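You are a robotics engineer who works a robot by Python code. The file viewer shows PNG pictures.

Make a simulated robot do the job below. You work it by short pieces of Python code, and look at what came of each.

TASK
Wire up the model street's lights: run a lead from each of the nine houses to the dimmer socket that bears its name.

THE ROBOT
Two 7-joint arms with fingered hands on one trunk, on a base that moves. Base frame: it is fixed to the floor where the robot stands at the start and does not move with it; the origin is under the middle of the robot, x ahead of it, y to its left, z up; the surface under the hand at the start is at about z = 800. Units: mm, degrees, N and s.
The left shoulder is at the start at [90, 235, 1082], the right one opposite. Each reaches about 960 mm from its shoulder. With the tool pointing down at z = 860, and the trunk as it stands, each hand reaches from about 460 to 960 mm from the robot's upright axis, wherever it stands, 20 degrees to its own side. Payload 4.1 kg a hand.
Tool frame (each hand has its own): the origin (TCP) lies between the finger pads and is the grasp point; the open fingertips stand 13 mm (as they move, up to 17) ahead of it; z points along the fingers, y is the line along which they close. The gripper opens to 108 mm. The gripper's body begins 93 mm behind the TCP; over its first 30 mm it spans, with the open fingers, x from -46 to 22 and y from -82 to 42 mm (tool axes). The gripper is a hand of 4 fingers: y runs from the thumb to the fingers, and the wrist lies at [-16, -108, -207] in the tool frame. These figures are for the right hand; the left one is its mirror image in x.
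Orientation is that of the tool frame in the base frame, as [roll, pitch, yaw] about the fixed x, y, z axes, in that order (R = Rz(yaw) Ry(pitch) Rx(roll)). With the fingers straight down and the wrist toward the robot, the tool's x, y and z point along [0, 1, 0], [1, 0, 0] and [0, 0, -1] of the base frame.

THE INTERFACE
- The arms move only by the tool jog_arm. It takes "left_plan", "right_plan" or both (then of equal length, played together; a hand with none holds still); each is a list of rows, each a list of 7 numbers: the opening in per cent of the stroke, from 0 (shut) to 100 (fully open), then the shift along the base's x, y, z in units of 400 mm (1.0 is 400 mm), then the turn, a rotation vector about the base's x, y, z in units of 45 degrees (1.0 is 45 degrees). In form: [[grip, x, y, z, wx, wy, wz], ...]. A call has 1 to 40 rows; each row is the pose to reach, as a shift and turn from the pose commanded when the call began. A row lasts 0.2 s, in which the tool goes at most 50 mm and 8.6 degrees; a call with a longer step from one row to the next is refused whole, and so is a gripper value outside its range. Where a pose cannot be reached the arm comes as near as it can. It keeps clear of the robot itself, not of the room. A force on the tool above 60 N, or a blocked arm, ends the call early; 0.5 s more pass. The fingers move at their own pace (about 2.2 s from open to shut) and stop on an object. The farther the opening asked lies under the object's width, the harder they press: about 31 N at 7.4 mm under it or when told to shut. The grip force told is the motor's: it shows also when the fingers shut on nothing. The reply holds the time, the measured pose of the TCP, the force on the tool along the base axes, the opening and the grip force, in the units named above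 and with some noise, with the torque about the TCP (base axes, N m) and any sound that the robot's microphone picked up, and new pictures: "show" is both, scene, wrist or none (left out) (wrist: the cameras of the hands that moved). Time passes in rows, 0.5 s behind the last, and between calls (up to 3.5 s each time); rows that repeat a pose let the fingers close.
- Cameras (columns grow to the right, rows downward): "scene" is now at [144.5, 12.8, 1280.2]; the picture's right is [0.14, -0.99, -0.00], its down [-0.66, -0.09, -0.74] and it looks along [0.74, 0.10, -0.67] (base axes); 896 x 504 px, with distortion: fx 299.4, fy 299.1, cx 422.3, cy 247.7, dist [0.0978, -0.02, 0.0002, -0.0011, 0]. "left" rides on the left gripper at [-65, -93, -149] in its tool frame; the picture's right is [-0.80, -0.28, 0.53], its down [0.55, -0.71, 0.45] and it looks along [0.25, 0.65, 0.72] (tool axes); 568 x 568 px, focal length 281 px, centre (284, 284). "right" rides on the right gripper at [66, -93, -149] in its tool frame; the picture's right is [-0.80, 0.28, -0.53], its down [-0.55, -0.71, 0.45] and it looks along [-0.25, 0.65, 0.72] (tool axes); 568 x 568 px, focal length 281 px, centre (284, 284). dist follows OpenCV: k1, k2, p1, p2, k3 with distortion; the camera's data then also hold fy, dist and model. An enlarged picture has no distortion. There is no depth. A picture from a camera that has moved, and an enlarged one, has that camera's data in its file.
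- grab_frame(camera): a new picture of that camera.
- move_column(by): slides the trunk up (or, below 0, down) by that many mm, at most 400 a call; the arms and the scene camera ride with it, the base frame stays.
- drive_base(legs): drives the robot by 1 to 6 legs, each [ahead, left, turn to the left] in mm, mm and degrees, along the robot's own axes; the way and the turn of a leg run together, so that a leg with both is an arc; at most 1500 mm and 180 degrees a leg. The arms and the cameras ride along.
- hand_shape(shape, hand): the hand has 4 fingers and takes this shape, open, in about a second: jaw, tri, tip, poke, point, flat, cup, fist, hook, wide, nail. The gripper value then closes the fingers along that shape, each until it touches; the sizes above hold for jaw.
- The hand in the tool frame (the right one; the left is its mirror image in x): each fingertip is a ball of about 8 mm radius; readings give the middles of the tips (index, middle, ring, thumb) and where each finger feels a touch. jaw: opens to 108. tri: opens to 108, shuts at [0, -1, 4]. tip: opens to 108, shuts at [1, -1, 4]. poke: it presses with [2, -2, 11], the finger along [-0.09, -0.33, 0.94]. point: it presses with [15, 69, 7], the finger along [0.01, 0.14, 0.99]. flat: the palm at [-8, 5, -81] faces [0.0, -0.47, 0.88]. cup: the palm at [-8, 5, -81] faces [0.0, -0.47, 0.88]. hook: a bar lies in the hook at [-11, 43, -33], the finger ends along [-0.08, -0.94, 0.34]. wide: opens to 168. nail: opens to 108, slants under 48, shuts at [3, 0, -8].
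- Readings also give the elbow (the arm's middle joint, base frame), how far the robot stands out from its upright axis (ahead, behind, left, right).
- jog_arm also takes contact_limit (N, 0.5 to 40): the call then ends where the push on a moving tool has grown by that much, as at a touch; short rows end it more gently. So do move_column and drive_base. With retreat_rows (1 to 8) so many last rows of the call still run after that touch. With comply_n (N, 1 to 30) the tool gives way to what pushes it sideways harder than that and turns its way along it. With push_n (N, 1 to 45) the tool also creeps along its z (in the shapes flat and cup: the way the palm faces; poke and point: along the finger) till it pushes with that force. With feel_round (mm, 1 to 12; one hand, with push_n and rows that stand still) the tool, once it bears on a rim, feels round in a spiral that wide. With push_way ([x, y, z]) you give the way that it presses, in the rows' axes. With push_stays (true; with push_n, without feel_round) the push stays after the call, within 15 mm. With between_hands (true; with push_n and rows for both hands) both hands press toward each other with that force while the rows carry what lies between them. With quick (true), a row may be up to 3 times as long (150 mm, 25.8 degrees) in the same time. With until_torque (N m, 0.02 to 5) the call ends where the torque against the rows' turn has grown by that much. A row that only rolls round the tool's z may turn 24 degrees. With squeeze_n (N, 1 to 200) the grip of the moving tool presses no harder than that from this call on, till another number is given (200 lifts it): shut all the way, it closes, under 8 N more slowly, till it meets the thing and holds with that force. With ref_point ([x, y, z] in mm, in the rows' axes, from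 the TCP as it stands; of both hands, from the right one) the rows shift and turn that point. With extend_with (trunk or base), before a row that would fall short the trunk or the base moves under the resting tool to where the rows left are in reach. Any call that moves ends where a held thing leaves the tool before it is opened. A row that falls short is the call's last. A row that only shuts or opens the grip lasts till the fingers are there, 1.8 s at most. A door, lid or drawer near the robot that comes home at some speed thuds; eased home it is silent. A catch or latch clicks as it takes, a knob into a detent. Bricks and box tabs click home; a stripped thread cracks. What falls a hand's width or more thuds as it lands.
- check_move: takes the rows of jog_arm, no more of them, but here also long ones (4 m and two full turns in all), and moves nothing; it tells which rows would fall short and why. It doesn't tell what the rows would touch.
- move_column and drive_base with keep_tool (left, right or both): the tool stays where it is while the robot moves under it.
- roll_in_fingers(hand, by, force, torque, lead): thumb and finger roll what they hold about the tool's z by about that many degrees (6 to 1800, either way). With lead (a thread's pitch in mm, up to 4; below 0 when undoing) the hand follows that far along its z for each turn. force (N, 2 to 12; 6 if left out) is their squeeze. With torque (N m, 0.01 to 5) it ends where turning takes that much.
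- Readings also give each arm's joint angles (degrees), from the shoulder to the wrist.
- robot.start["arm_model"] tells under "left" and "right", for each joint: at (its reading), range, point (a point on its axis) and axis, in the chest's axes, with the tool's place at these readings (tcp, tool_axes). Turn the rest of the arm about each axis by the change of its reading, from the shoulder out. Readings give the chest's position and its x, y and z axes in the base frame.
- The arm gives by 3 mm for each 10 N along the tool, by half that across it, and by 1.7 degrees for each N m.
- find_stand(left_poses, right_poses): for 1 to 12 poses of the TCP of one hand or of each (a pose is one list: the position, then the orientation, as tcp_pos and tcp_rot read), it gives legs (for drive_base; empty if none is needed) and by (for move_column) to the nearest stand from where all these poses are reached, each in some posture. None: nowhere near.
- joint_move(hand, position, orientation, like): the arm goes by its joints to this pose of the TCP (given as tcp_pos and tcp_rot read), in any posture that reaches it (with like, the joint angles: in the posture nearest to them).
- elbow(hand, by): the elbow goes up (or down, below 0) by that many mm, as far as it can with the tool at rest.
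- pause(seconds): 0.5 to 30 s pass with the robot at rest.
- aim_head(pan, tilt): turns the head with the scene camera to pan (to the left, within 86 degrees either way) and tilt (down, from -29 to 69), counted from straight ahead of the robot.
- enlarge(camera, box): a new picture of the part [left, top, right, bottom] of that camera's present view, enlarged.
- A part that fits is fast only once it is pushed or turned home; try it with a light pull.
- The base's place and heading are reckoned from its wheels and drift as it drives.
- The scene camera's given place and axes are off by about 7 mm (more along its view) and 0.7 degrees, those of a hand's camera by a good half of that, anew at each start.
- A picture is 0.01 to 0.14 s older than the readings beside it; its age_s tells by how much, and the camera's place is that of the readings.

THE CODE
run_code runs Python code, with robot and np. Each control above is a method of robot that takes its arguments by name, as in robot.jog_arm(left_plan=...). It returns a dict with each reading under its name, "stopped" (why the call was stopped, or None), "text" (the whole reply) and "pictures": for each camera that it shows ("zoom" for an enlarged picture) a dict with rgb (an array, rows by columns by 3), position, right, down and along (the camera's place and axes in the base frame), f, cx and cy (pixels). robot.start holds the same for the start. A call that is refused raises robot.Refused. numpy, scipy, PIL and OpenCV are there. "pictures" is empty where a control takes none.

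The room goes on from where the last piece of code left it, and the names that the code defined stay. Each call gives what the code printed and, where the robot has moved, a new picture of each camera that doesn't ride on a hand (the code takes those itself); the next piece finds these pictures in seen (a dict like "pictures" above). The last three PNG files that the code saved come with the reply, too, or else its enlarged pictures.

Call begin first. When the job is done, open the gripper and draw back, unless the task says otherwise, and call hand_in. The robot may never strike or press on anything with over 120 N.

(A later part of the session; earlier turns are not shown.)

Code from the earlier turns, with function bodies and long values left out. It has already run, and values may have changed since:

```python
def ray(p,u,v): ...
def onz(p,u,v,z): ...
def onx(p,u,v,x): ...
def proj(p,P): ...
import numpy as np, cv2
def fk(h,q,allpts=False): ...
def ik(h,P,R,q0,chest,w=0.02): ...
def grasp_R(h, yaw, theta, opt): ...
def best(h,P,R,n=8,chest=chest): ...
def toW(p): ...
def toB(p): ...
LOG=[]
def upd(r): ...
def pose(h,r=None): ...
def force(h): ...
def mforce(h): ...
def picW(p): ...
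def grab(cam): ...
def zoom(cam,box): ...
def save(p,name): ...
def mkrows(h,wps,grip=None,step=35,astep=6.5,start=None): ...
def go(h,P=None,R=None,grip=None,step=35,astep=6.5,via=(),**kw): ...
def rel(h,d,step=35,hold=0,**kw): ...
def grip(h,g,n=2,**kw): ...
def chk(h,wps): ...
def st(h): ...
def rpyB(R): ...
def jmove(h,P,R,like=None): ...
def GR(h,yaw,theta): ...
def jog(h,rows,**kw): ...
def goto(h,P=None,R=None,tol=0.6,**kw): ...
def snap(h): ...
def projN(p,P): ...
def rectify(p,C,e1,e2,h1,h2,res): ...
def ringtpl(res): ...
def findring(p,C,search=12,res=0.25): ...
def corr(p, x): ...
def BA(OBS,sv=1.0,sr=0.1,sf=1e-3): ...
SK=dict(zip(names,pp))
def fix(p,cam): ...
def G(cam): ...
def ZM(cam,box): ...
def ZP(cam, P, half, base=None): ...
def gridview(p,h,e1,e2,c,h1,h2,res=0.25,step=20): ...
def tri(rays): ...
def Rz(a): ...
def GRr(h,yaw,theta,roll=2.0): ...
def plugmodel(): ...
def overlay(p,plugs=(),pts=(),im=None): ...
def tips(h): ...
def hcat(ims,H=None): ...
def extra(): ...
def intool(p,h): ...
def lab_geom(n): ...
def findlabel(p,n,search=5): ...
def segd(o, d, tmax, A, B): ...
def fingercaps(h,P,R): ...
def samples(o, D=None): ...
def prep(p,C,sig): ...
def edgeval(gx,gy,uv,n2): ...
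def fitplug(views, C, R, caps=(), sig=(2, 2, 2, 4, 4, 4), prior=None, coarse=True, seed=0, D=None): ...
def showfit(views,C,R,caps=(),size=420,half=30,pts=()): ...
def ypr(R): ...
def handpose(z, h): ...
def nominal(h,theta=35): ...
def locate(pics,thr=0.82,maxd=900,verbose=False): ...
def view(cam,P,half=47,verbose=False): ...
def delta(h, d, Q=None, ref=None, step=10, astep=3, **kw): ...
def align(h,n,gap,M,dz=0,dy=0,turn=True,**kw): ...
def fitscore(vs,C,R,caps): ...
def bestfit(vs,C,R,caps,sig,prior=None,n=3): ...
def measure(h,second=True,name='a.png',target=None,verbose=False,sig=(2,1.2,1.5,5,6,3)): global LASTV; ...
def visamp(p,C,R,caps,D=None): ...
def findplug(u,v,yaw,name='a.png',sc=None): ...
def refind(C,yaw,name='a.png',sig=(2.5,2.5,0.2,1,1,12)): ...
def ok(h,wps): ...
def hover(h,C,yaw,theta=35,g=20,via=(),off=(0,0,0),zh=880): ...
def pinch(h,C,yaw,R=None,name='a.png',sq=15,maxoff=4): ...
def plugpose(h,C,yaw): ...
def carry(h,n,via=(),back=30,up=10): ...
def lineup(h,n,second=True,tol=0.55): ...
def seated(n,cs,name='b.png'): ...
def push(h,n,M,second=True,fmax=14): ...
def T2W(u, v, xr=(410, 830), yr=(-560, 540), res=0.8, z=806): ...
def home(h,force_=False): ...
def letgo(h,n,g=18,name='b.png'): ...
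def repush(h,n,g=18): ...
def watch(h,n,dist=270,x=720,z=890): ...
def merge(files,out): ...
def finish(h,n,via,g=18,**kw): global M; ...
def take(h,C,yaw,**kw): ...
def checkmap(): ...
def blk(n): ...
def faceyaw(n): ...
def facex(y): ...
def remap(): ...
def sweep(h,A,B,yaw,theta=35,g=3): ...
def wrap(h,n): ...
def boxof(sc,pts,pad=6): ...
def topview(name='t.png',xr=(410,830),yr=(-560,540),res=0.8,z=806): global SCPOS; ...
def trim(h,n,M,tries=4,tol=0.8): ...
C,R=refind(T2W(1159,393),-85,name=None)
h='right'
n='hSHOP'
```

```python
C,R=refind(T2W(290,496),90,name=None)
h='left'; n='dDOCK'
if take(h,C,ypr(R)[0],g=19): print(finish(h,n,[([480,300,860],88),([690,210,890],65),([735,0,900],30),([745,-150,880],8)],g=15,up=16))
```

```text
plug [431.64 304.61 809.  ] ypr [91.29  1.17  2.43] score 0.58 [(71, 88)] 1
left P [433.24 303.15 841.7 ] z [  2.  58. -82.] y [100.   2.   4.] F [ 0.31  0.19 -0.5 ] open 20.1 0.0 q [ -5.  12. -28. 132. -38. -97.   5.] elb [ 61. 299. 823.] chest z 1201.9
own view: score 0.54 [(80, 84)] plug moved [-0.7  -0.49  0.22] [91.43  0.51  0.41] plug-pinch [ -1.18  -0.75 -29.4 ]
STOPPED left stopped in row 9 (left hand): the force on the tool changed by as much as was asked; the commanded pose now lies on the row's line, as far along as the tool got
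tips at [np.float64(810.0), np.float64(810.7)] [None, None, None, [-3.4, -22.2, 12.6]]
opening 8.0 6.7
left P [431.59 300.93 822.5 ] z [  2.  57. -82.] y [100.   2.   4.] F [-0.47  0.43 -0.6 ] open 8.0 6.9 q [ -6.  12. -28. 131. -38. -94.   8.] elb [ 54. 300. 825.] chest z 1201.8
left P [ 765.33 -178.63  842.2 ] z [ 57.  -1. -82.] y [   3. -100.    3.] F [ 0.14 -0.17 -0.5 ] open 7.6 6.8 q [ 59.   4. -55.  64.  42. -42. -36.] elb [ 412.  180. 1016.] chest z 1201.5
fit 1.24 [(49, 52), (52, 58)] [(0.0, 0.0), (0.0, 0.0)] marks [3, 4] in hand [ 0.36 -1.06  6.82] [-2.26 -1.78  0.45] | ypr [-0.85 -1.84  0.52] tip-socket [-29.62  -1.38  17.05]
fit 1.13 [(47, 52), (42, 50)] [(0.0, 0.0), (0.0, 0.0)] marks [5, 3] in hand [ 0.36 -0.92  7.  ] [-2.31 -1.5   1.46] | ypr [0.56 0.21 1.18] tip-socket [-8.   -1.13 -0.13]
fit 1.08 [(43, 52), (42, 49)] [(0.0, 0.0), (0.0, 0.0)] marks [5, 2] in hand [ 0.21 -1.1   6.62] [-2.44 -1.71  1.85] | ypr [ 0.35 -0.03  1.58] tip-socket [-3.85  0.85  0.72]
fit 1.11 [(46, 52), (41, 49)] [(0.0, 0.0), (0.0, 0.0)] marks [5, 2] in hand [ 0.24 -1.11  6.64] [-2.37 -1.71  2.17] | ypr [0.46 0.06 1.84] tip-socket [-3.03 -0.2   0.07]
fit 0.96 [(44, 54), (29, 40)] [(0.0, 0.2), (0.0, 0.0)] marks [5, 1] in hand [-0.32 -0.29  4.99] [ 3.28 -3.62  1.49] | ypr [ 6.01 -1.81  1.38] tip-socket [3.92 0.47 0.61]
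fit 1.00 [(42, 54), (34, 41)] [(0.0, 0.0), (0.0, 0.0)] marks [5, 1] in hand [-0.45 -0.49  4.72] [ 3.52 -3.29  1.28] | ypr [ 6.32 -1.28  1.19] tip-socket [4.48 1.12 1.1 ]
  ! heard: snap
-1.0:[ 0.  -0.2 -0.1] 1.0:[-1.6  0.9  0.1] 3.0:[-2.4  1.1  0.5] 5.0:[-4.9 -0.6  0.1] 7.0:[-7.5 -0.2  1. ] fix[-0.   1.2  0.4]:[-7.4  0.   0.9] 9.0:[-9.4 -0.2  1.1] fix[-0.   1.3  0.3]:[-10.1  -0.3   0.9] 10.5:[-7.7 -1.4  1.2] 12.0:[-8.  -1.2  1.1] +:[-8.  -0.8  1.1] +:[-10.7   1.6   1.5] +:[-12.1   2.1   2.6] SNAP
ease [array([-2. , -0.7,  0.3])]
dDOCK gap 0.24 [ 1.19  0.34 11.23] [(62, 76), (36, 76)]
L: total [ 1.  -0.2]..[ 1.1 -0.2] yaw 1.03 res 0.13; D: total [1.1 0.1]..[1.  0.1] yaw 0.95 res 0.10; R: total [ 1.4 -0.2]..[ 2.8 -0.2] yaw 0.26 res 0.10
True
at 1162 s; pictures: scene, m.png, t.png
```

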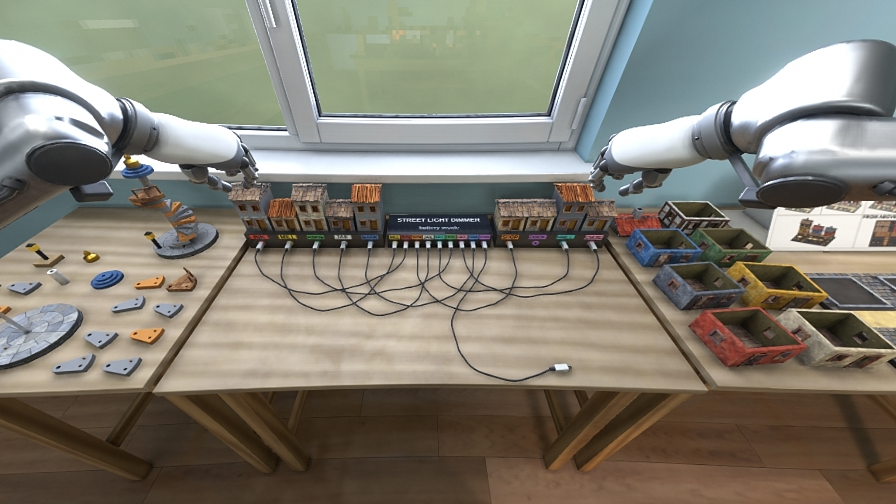

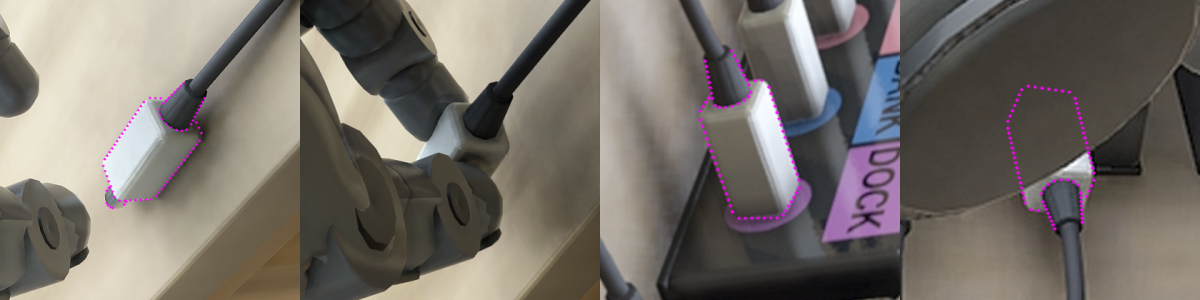

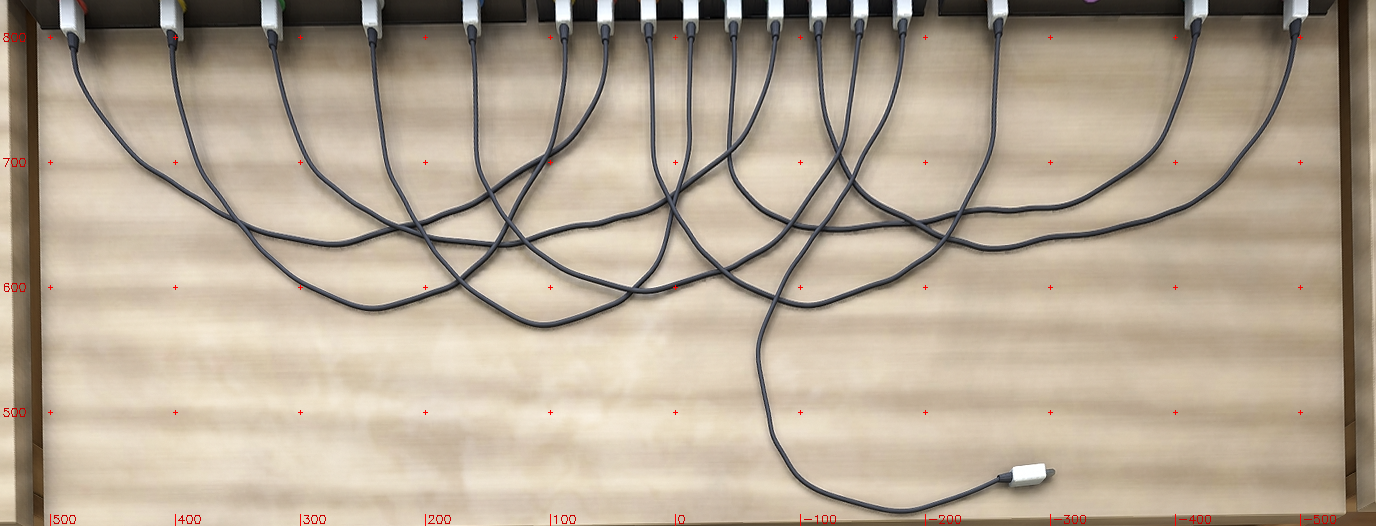

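```python
st('left')
C,R=refind(T2W(1029,474),-84,name=None)
h='right'; n='hDOCK'
if take(h,C,ypr(R)[0]): print(finish(h,n,[([510,-300,860],-70),([650,-340,875],-35),([740,-335,865],-8)]))
```

```text
left P [ 623.58  331.95 1118.8 ] z [ 52.  24. -82.] y [ 43. -90.   0.] F [-0.42  0.3   0.6 ] open 12.2 0.0 q [ 36.  70. -12. 127.  71. -72. -22.] elb [ 249.  574. 1128.] chest z 1200.1
plug [ 449.08 -279.65  809.01] ypr [-82.89   1.16  -2.42] score 0.63 [(82, 88)] 3
right P [ 450.15 -277.63  839.1 ] z [ 10. -57. -82.] y [99. 13.  4.] F [-0.12 -0.27  0.5 ] open 19.7 0.2 q [ -3.  12. -31. 132. -35. -94.   3.] elb [  73. -309.  825.] chest z 1201.8
own view: score 0.54 [(77, 84)] plug moved [-0.88  1.75 -0.03] [-82.89   0.75  -0.1 ] plug-pinch [ -2.14   1.51 -27.08]
STOPPED right stopped in row 7 (right hand): the force on the tool changed by as much as was asked; the commanded pose now lies on the row's line, as far along as the tool got
tips at [np.float64(810.3), np.float64(810.2)] [None, None, None, [2.5, -21.8, 12.9]]
opening 7.2 8.1
right P [ 446.55 -277.1   826.4 ] z [ 10. -57. -82.] y [99. 13.  4.] F [-0.68  1.4  -0.6 ] open 7.2 6.4 q [ -5.  12. -31. 131. -35. -91.   4.] elb [  60. -311.  825.] chest z 1201.7
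right P [ 768.33 -328.09  836.8 ] z [ 57.   4. -82.] y [ -1. 100.   4.] F [-0.68  0.2  -0.3 ] open 7.5 7.1 q [ 37.  42. -20.  78.  82. -62. -90.] elb [ 316. -464. 1001.] chest z 1203.1
fit 1.27 [(48, 52), (56, 62)] [(0.0, 0.0), (0.0, 0.0)] marks [2, 5] in hand [-0.35 -0.98  7.86] [ 3.63 -1.63 -1.77] | ypr [ 3.9  -1.64 -1.29] tip-socket [-26.54  -0.29  10.46]
fit 1.22 [(47, 49), (48, 50)] [(0.0, 0.0), (0.0, 0.0)] marks [4, 4] in hand [-0.39 -0.5   8.24] [ 3.33 -2.08 -1.84] | ypr [ 0.08 -0.81 -1.56] tip-socket [-7.48  2.86  1.95]
fit 1.22 [(44, 48), (53, 56)] [(0.0, 0.0), (0.0, 0.0)] marks [5, 3] in hand [-0.52 -0.16  8.65] [ 3.62 -2.05 -1.38] | ypr [ 0.39 -0.8  -1.12] tip-socket [-2.64  0.72 -0.44]
fit 1.17 [(45, 53), (44, 51)] [(0.0, 0.0), (0.0, 0.0)] marks [5, 3] in hand [-0.05 -0.84  7.57] [ 3.66 -1.95 -0.62] | ypr [ 0.49 -0.65 -0.3 ] tip-socket [-3.17  0.07  0.24]
fit 1.12 [(38, 48), (33, 40)] [(0.0, 0.0), (0.0, 0.1)] marks [5, 3] in hand [0.01 0.58 7.29] [-0.64 -3.45 -0.39] | ypr [-3.81 -2.05 -0.2 ] tip-socket [4.97 0.04 0.11]
fit 1.09 [(39, 49), (35, 42)] [(0.0, 0.1), (0.0, 0.1)] marks [5, 3] in hand [0.5  0.58 7.51] [-0.   -0.87 -1.65] | ypr [-3.13  0.62 -1.45] tip-socket [ 5.69 -0.53 -0.36]
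  ! heard: snap
-1.2:[ 0.3 -0.  -0.1] 0.8:[-0.1  0.5 -0.1] 2.8:[-1.5  0.5  0.4] 4.8:[-2.4 -1.1  0.9] 6.8:[-5.9  1.   0.6] 8.8:[-8.   0.5  0.8] fix[ 0.  -1.2  0.6]:[-7.5  0.9  0.2] 10.3:[-9.5  1.5  1.1] fix[ 0.  -1.2 -0.2]:[-8.2  2.2  0.8] 11.8:[-9.6  2.8  1. ] 13.3:[-7.9  3.   0.6] +:[-7.9  3.4  0.4] +:[-9.8  3.4  0.2] +:[-10.6   2.8   0.7] +:[-13.5   2.1   0.8] SNAP
ease [array([-0.3,  0.8,  1.4])]
hDOCK gap 0.48 [-0.01 -0.62 -0.01] [(68, 77), (70, 76)]
L: total [ 1.1 -0.1]..[ 1.2 -0.1] yaw 1.02 res 0.13; D: total [1.1 0. ]..[1. 0.] yaw 0.95 res 0.10; R: total [ 1.4 -0.3]..[ 2.9 -0.3] yaw 0.27 res 0.08
True
at 1224 s; pictures: scene, m.png, t.png
```

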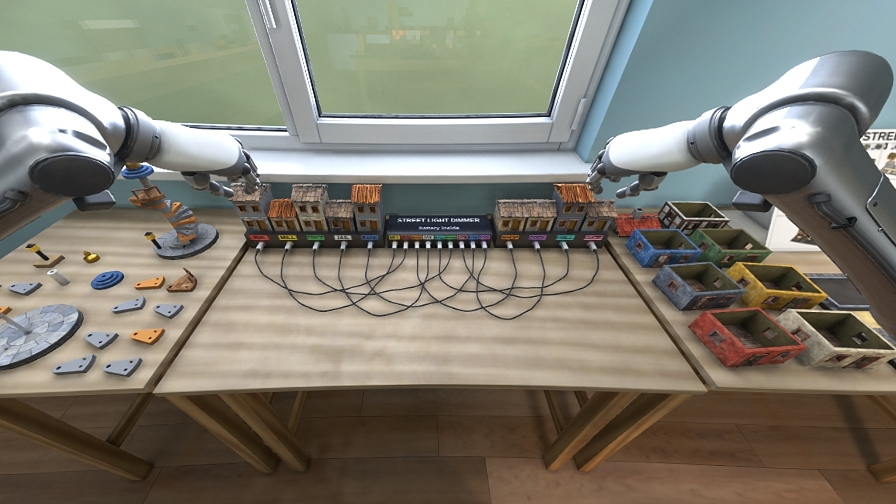

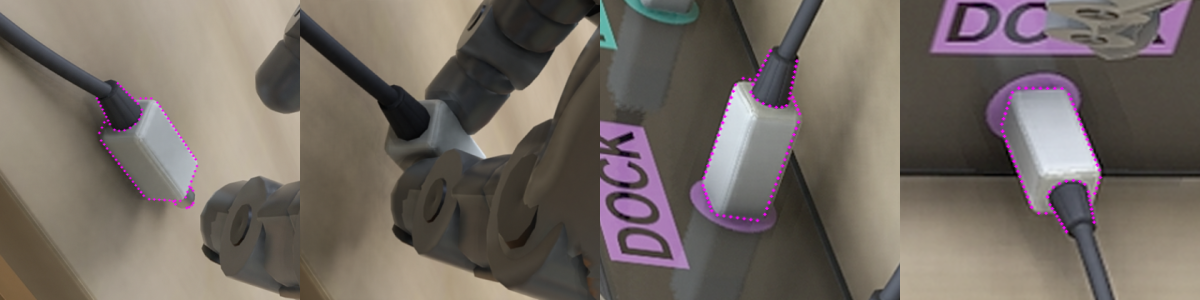

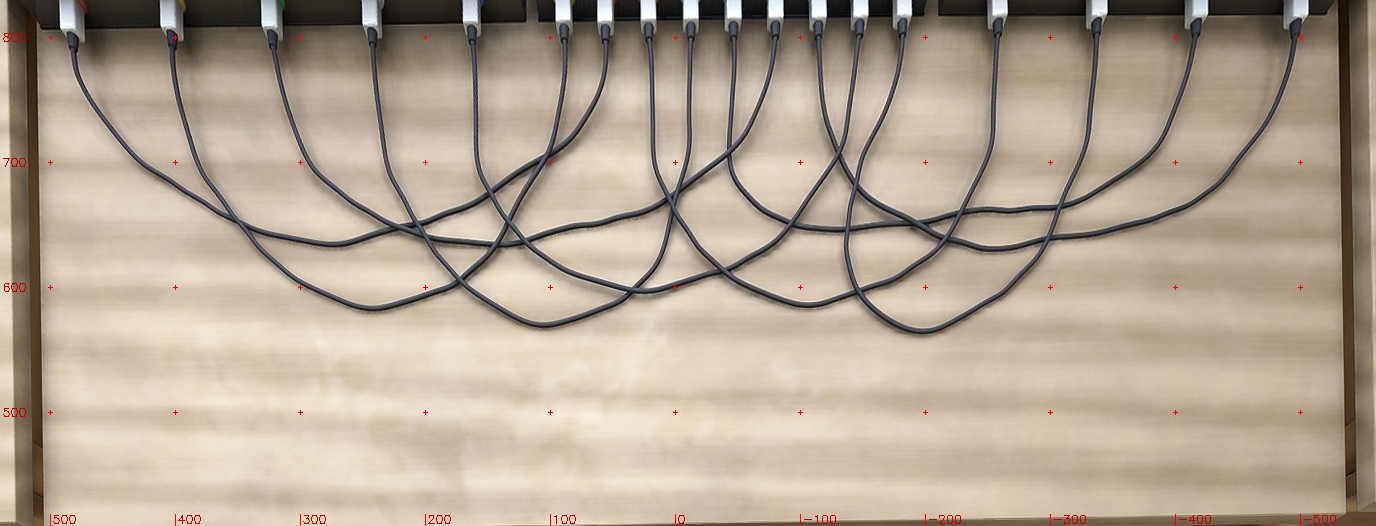

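```python
upd(robot.move_column(by=-110))
home('left',True); home('right',True); remap()
def seat2(n,cs):
    ax=Rz(faceyaw(n))[:,0]; Cs=SK[n]-ax*13
    vs=[view(c,Cs,75 if c=='scene' else 47) for c in cs]
    s,Cx,Rx,q=bestfit(vs,Cs,Rz(faceyaw(n)),(),(1.2,.4,.4,6,1.5,1.5),n=2)[0]
    f=Cx+Rx[:,0]*13-SK[n]
    print(n,'gap',round(float(-f@ax),2),'lat',f[1:],ypr(Rx).round(1),q,[v['n'] for v in vs])
    im=showfit(vs[:1],Cx,Rx,size=260,half=26); cv2.putText(im,n,(4,16),0,0.55,(255,255,0),2); return im
IM={}
for y,ns in ((120,['hINN','hMILL','hFORGE']),(-40,['hJAIL','hBANK']),(-190,['dMILL','dINN','dSHOP','dJAIL'])):
    go('right',[720,y,895],GR('right',0,35)); upd(robot.pause(seconds=.5))
    for n_ in ns: IM[n_]=seat2(n_,['right','scene'])
home('right')
for y,ns in ((160,['dHALL','dFORGE','dGATE','dBANK']),(40,['dDOCK','hSHOP']),(-110,['hDOCK','hHALL','hGATE'])):
    go('left',[720,y,895],GR('left',0,35)); upd(robot.pause(seconds=.5))
    for n_ in ns: IM[n_]=seat2(n_,['left','scene'])
home('left')
l=list(IM.values()); save(np.concatenate([np.concatenate(l[i:i+6],1) for i in (0,6,12)],0),'a.png')
```

```text
posture [ 35.9  70.3 -12.8 128.1  69.6 -71.9 -21.4]
left P [ 621.43  328.64 1009.7 ] z [ 52.  24. -82.] y [ 42. -91.  -0.] F [-0.02  0.45 -0.5 ] open 12.2 0.1 q [ 76.  95. -72. 130.  72. -39. -10.] elb [ 200.  589. 1201.] chest z 1092.4
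posture [ 34.7  61.9  -6.6 128.6  67.1 -80.9 -23.7]
right P [ 621.2  -330.05 1008.5 ] z [ 52. -24. -82.] y [42. 91.  0.] F [-0.3  -0.42  0.6 ] open 18.5 0.0 q [ 74.  94. -70. 130.  70. -39.  -8.] elb [ 204. -594. 1196.] chest z 1093.9
L: total [ 0.8 -0.4]..[ 1.2 -0.4] yaw 1.06 res 0.21; D: total [ 1.1 -0.1]..[ 1.1 -0.1] yaw 0.98 res 0.12; R: total [ 1.5 -0.5]..[ 3.1 -0.5] yaw 0.30 res 0.12
hINN gap 0.67 lat [-0.58  0.6 ] [ 1.8 -0.9  1.2] [(68, 77), (74, 76)] [5, 3]
hMILL gap 0.5 lat [-0.35  0.59] [ 1.1 -0.4  1.9] [(58, 76), (75, 77)] [5, 4]
hFORGE gap 1.15 lat [-0.16  0.55] [ 1.1 -1.3  0.8] [(60, 76), (76, 76)] [4, 4]
hJAIL gap 0.61 lat [0.01 0.82] [ 1.3 -1.6 -2.7] [(60, 77), (63, 76)] [5, 8]
hBANK gap 0.5 lat [0.13 0.56] [ 1.  -0.5 -2.3] [(62, 76), (74, 78)] [5, 9]
dMILL gap 0.13 lat [0.42 0.38] [ 1.9 -0.6 -0.2] [(62, 77), (58, 78)] [4, 14]
dINN gap 0.53 lat [0.08 0.25] [-0.6 -1.3 -4.8] [(54, 77), (66, 78)] [4, 14]
dSHOP gap 0.24 lat [0.   0.61] [ 0.8 -1.1 -5.1] [(55, 77), (70, 78)] [3, 15]
dJAIL gap 0.28 lat [0.34 0.21] [ 1.4 -0.4  5.6] [(59, 77), (70, 78)] [3, 15]
dHALL gap 0.09 lat [0.19 0.24] [ 1.1 -0.5  6. ] [(46, 77), (72, 78)] [4, 17]
dFORGE gap -0.04 lat [-0.13 -0.1 ] [ 0.3 -0.1 -1.5] [(54, 76), (61, 78)] [5, 17]
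dGATE gap 0.73 lat [0.21 0.68] [ 1.5 -1.3  3.9] [(63, 77), (71, 78)] [6, 17]
dBANK gap 0.28 lat [0.26 0.33] [ 0.4 -0.3  0.3] [(54, 77), (70, 78)] [6, 16]
dDOCK gap 0.19 lat [0.07 0.29] [ 0.7 -0.1  4.3] [(53, 77), (73, 77)] [5, 15]
hSHOP gap 0.39 lat [0.08 0.34] [ 1.8 -0.2 -0.7] [(52, 77), (74, 76)] [7, 13]
hDOCK gap 0.35 lat [0.15 0.28] [-0.  -0.2 -2.5] [(58, 76), (73, 76)] [7, 3]
hHALL gap 0.47 lat [0.27 0.42] [-0.1 -1.1  1.1] [(67, 77), (74, 76)] [7, 3]
hGATE gap 1.04 lat [0.21 0.48] [-0.8 -1.2  1.8] [(62, 77), (71, 76)] [7, 2]
at 1253 s; pictures: scene, a.png
```

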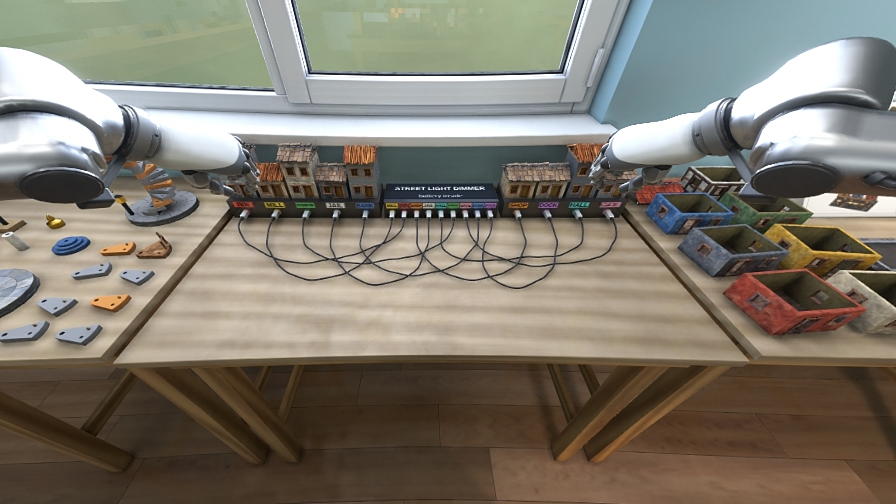

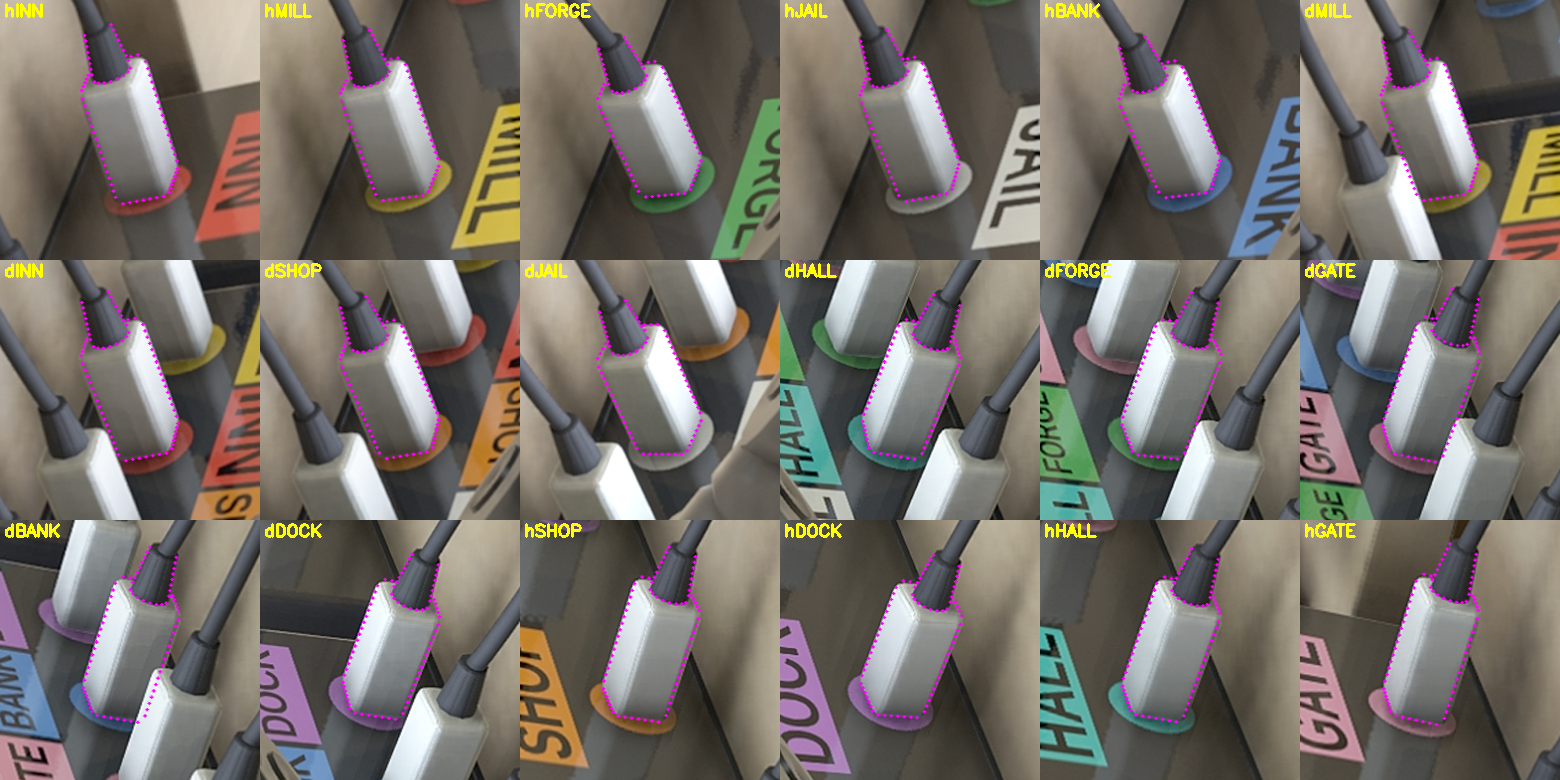

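```python
go('right',[720,60,895],GR('right',0,35))
repush('left','hFORGE'); home('left'); remap(); a=seat2('hFORGE',['right','scene']); home('right')
go('left',[720,-110,895],GR('left',0,35))
repush('right','hGATE'); home('right'); 
go('left',[700,50,960]); remap(); go('left',[720,-110,895]); upd(robot.pause(seconds=.5))
b=seat2('hGATE',['left','scene']); c=seat2('hHALL',['left','scene']); home('left')
save(np.concatenate([a,b,c],1),'a.png')
```

```text
marks 1 [ 10.7   -0.81 -19.38]
5.3 [ 0.78 -0.16  0.49]
[-3.53 -0.02  0.17] [-5.7  -0.56 -0.06] [-8.21 -0.09  0.  ] [-11.     0.11   0.18] [-8.76  1.42  1.39] [-10.58   1.13  -0.37] [-11.97   0.95  -0.26] ease [array([-1.7, -0.7, -0.2])]
hFORGE gap 0.52 [ 1.23 -0.01  3.5 ] [(53, 76), (76, 76)]
L: total [ 0.6 -0.4]..[ 1.1 -0.4] yaw 1.08 res 0.37; D: only 1; R: only 0
hFORGE gap 0.51 lat [-0.19  0.46] [1.3 0.2 3.7] [(52, 76), (75, 76)] [6, 6]
marks 3 [  9.65   1.03 -20.69]
7.8 [ 1.23 -1.48  0.19]
[-3.89 -1.33  0.18] [-6.16 -1.51 -0.15] [-7.9  -0.25 -0.24] [-8.5  -0.35 -0.16] [-9.12 -0.38  0.02] [-8.53 -0.19 -1.17] [-13.06   0.74  -1.43] ease [array([-2.3, -1.3,  0. ])]
hGATE gap -1.44 [ 0.13 -0.38  1.54] [(51, 77), (70, 76)]
L: total [ 0.7 -0.5]..[ 1.  -0.5] yaw 1.05 res 0.26; D: total [ 1.  -0.1]..[ 0.9 -0.1] yaw 0.96 res 0.13; R: total [ 1.  -1.1]..[ 6.3 -1. ] yaw 1.19 res 0.05
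hGATE gap 0.55 lat [0.3  0.64] [-0.3 -0.3  0.5] [(67, 77), (68, 76)] [7, 2]
hHALL gap 0.3 lat [0.19 0.16] [ 0.8 -0.8 -1. ] [(56, 77), (74, 76)] [8, 3]
at 1328 s; pictures: scene, b.png, a.png
```

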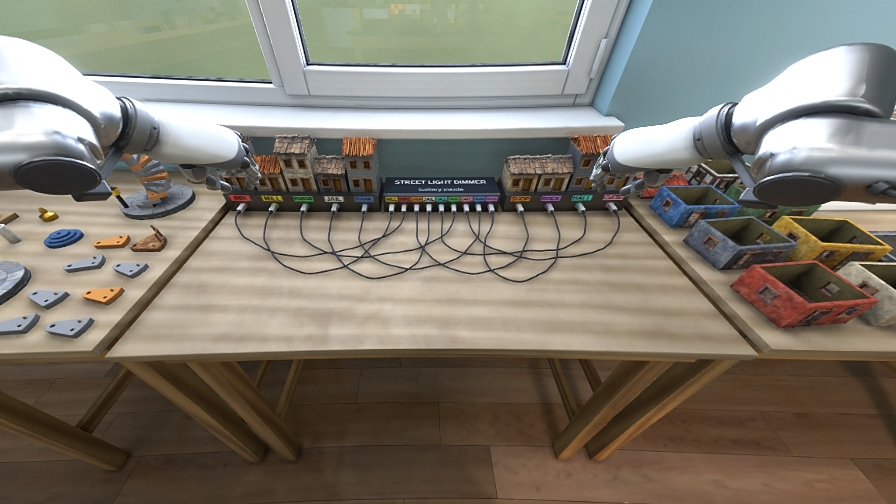

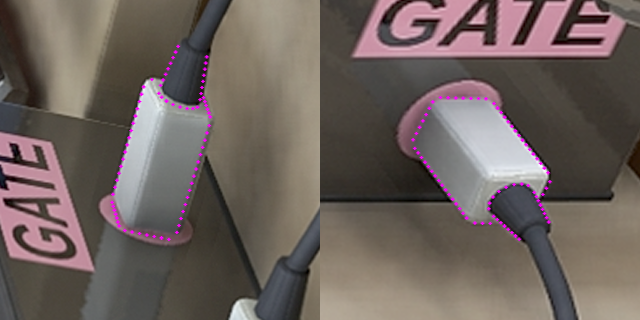

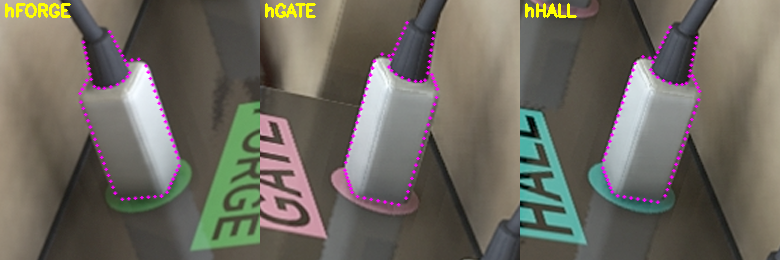

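```python
for h_,s_ in (('left',1),('right',-1)):
    go(h_,[570,420*s_,1080],GR(h_,35*s_,35),grip=100); grip(h_,100,n=3); st(h_)
upd(robot.pause(seconds=5))
topview(xr=(540,830))
sc=G('scene')
save(ZM('scene',boxof(sc,[(830,520,960),(830,-550,960),(550,400,803),(550,-400,803)])),'a.png')
save(ZM('scene',boxof(sc,[(820,110,870),(820,-200,870),(740,0,803)])),'b.png')
print([ (l['clock'],[x for x in l['text'].split('\n') if 'heard' in x]) for l in LOG if 'heard' in l['text']])
print(max(np.linalg.norm(l[k+'_wrist_force']) for l in LOG for k in('left','right')))
```

```text
left P [ 570.98  419.84 1081.3 ] z [ 47.  33. -82.] y [ 57. -82.   0.] F [-0.71 -0.12  0.  ] open 101.6 0.0 q [ 82. 109. -66. 129.  90. -47. -18.] elb [ 111.  594. 1210.] chest z 1070.3
right P [ 570.67 -415.88 1079.4 ] z [ 47. -33. -82.] y [57. 82. -1.] F [-0.47  0.43  0.2 ] open 105.5 0.1 q [ 92. 108. -76. 130.  88. -47. -15.] elb [ 117. -601. 1211.] chest z 1070.0
[(178.4, ['heard: snap']), (225.4, ['heard: snap']), (271.9, ['heard: snap']), (328.9, ['heard: snap']), (416.1, ['heard: snap']), (471.6, ['heard: snap']), (549.1, ['heard: snap']), (604.4, ['heard: snap']), (657.0, ['heard: snap']), (714.0, ['heard: snap']), (784.9, ['heard: snap']), (839.2, ['heard: snap']), (897.4, ['heard: snap']), (961.3, ['heard: snap']), (1019.5, ['heard: snap']), (1078.0, ['heard: snap']), (1141.8, ['heard: snap']), (1206.1, ['heard: snap'])]
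14.652303573158727
at 1342 s; pictures: scene, t.png, a.png, b.png
```

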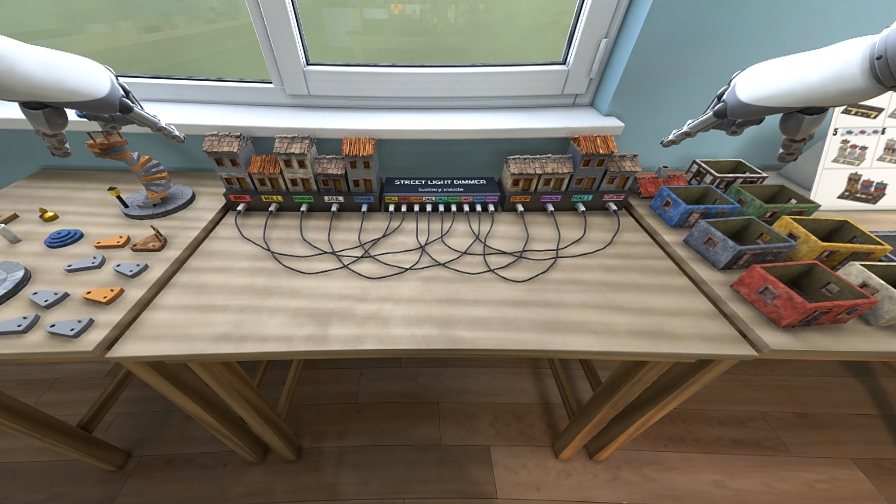

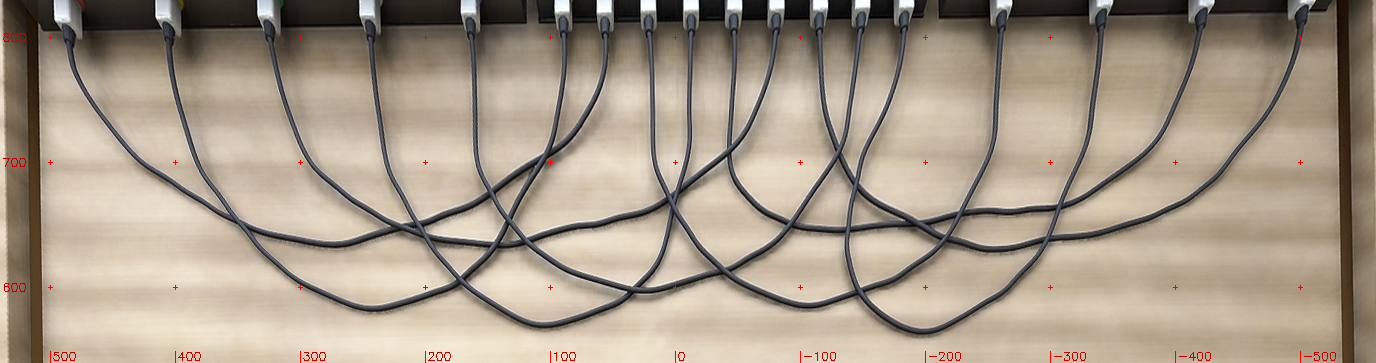

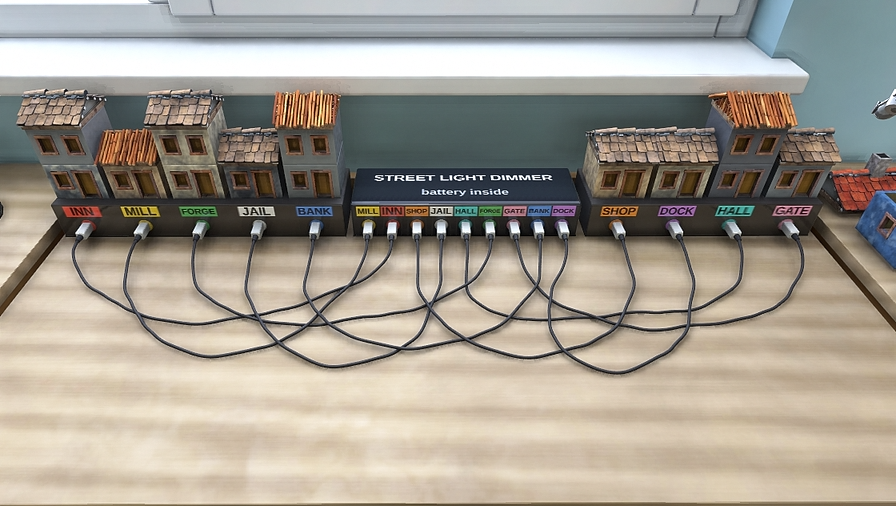

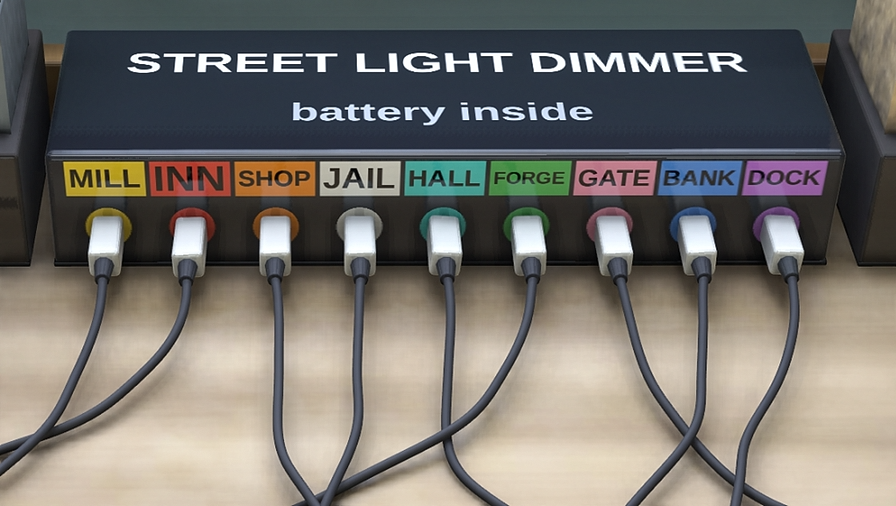

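Request:
hand_in()

```text
Handed in.
```

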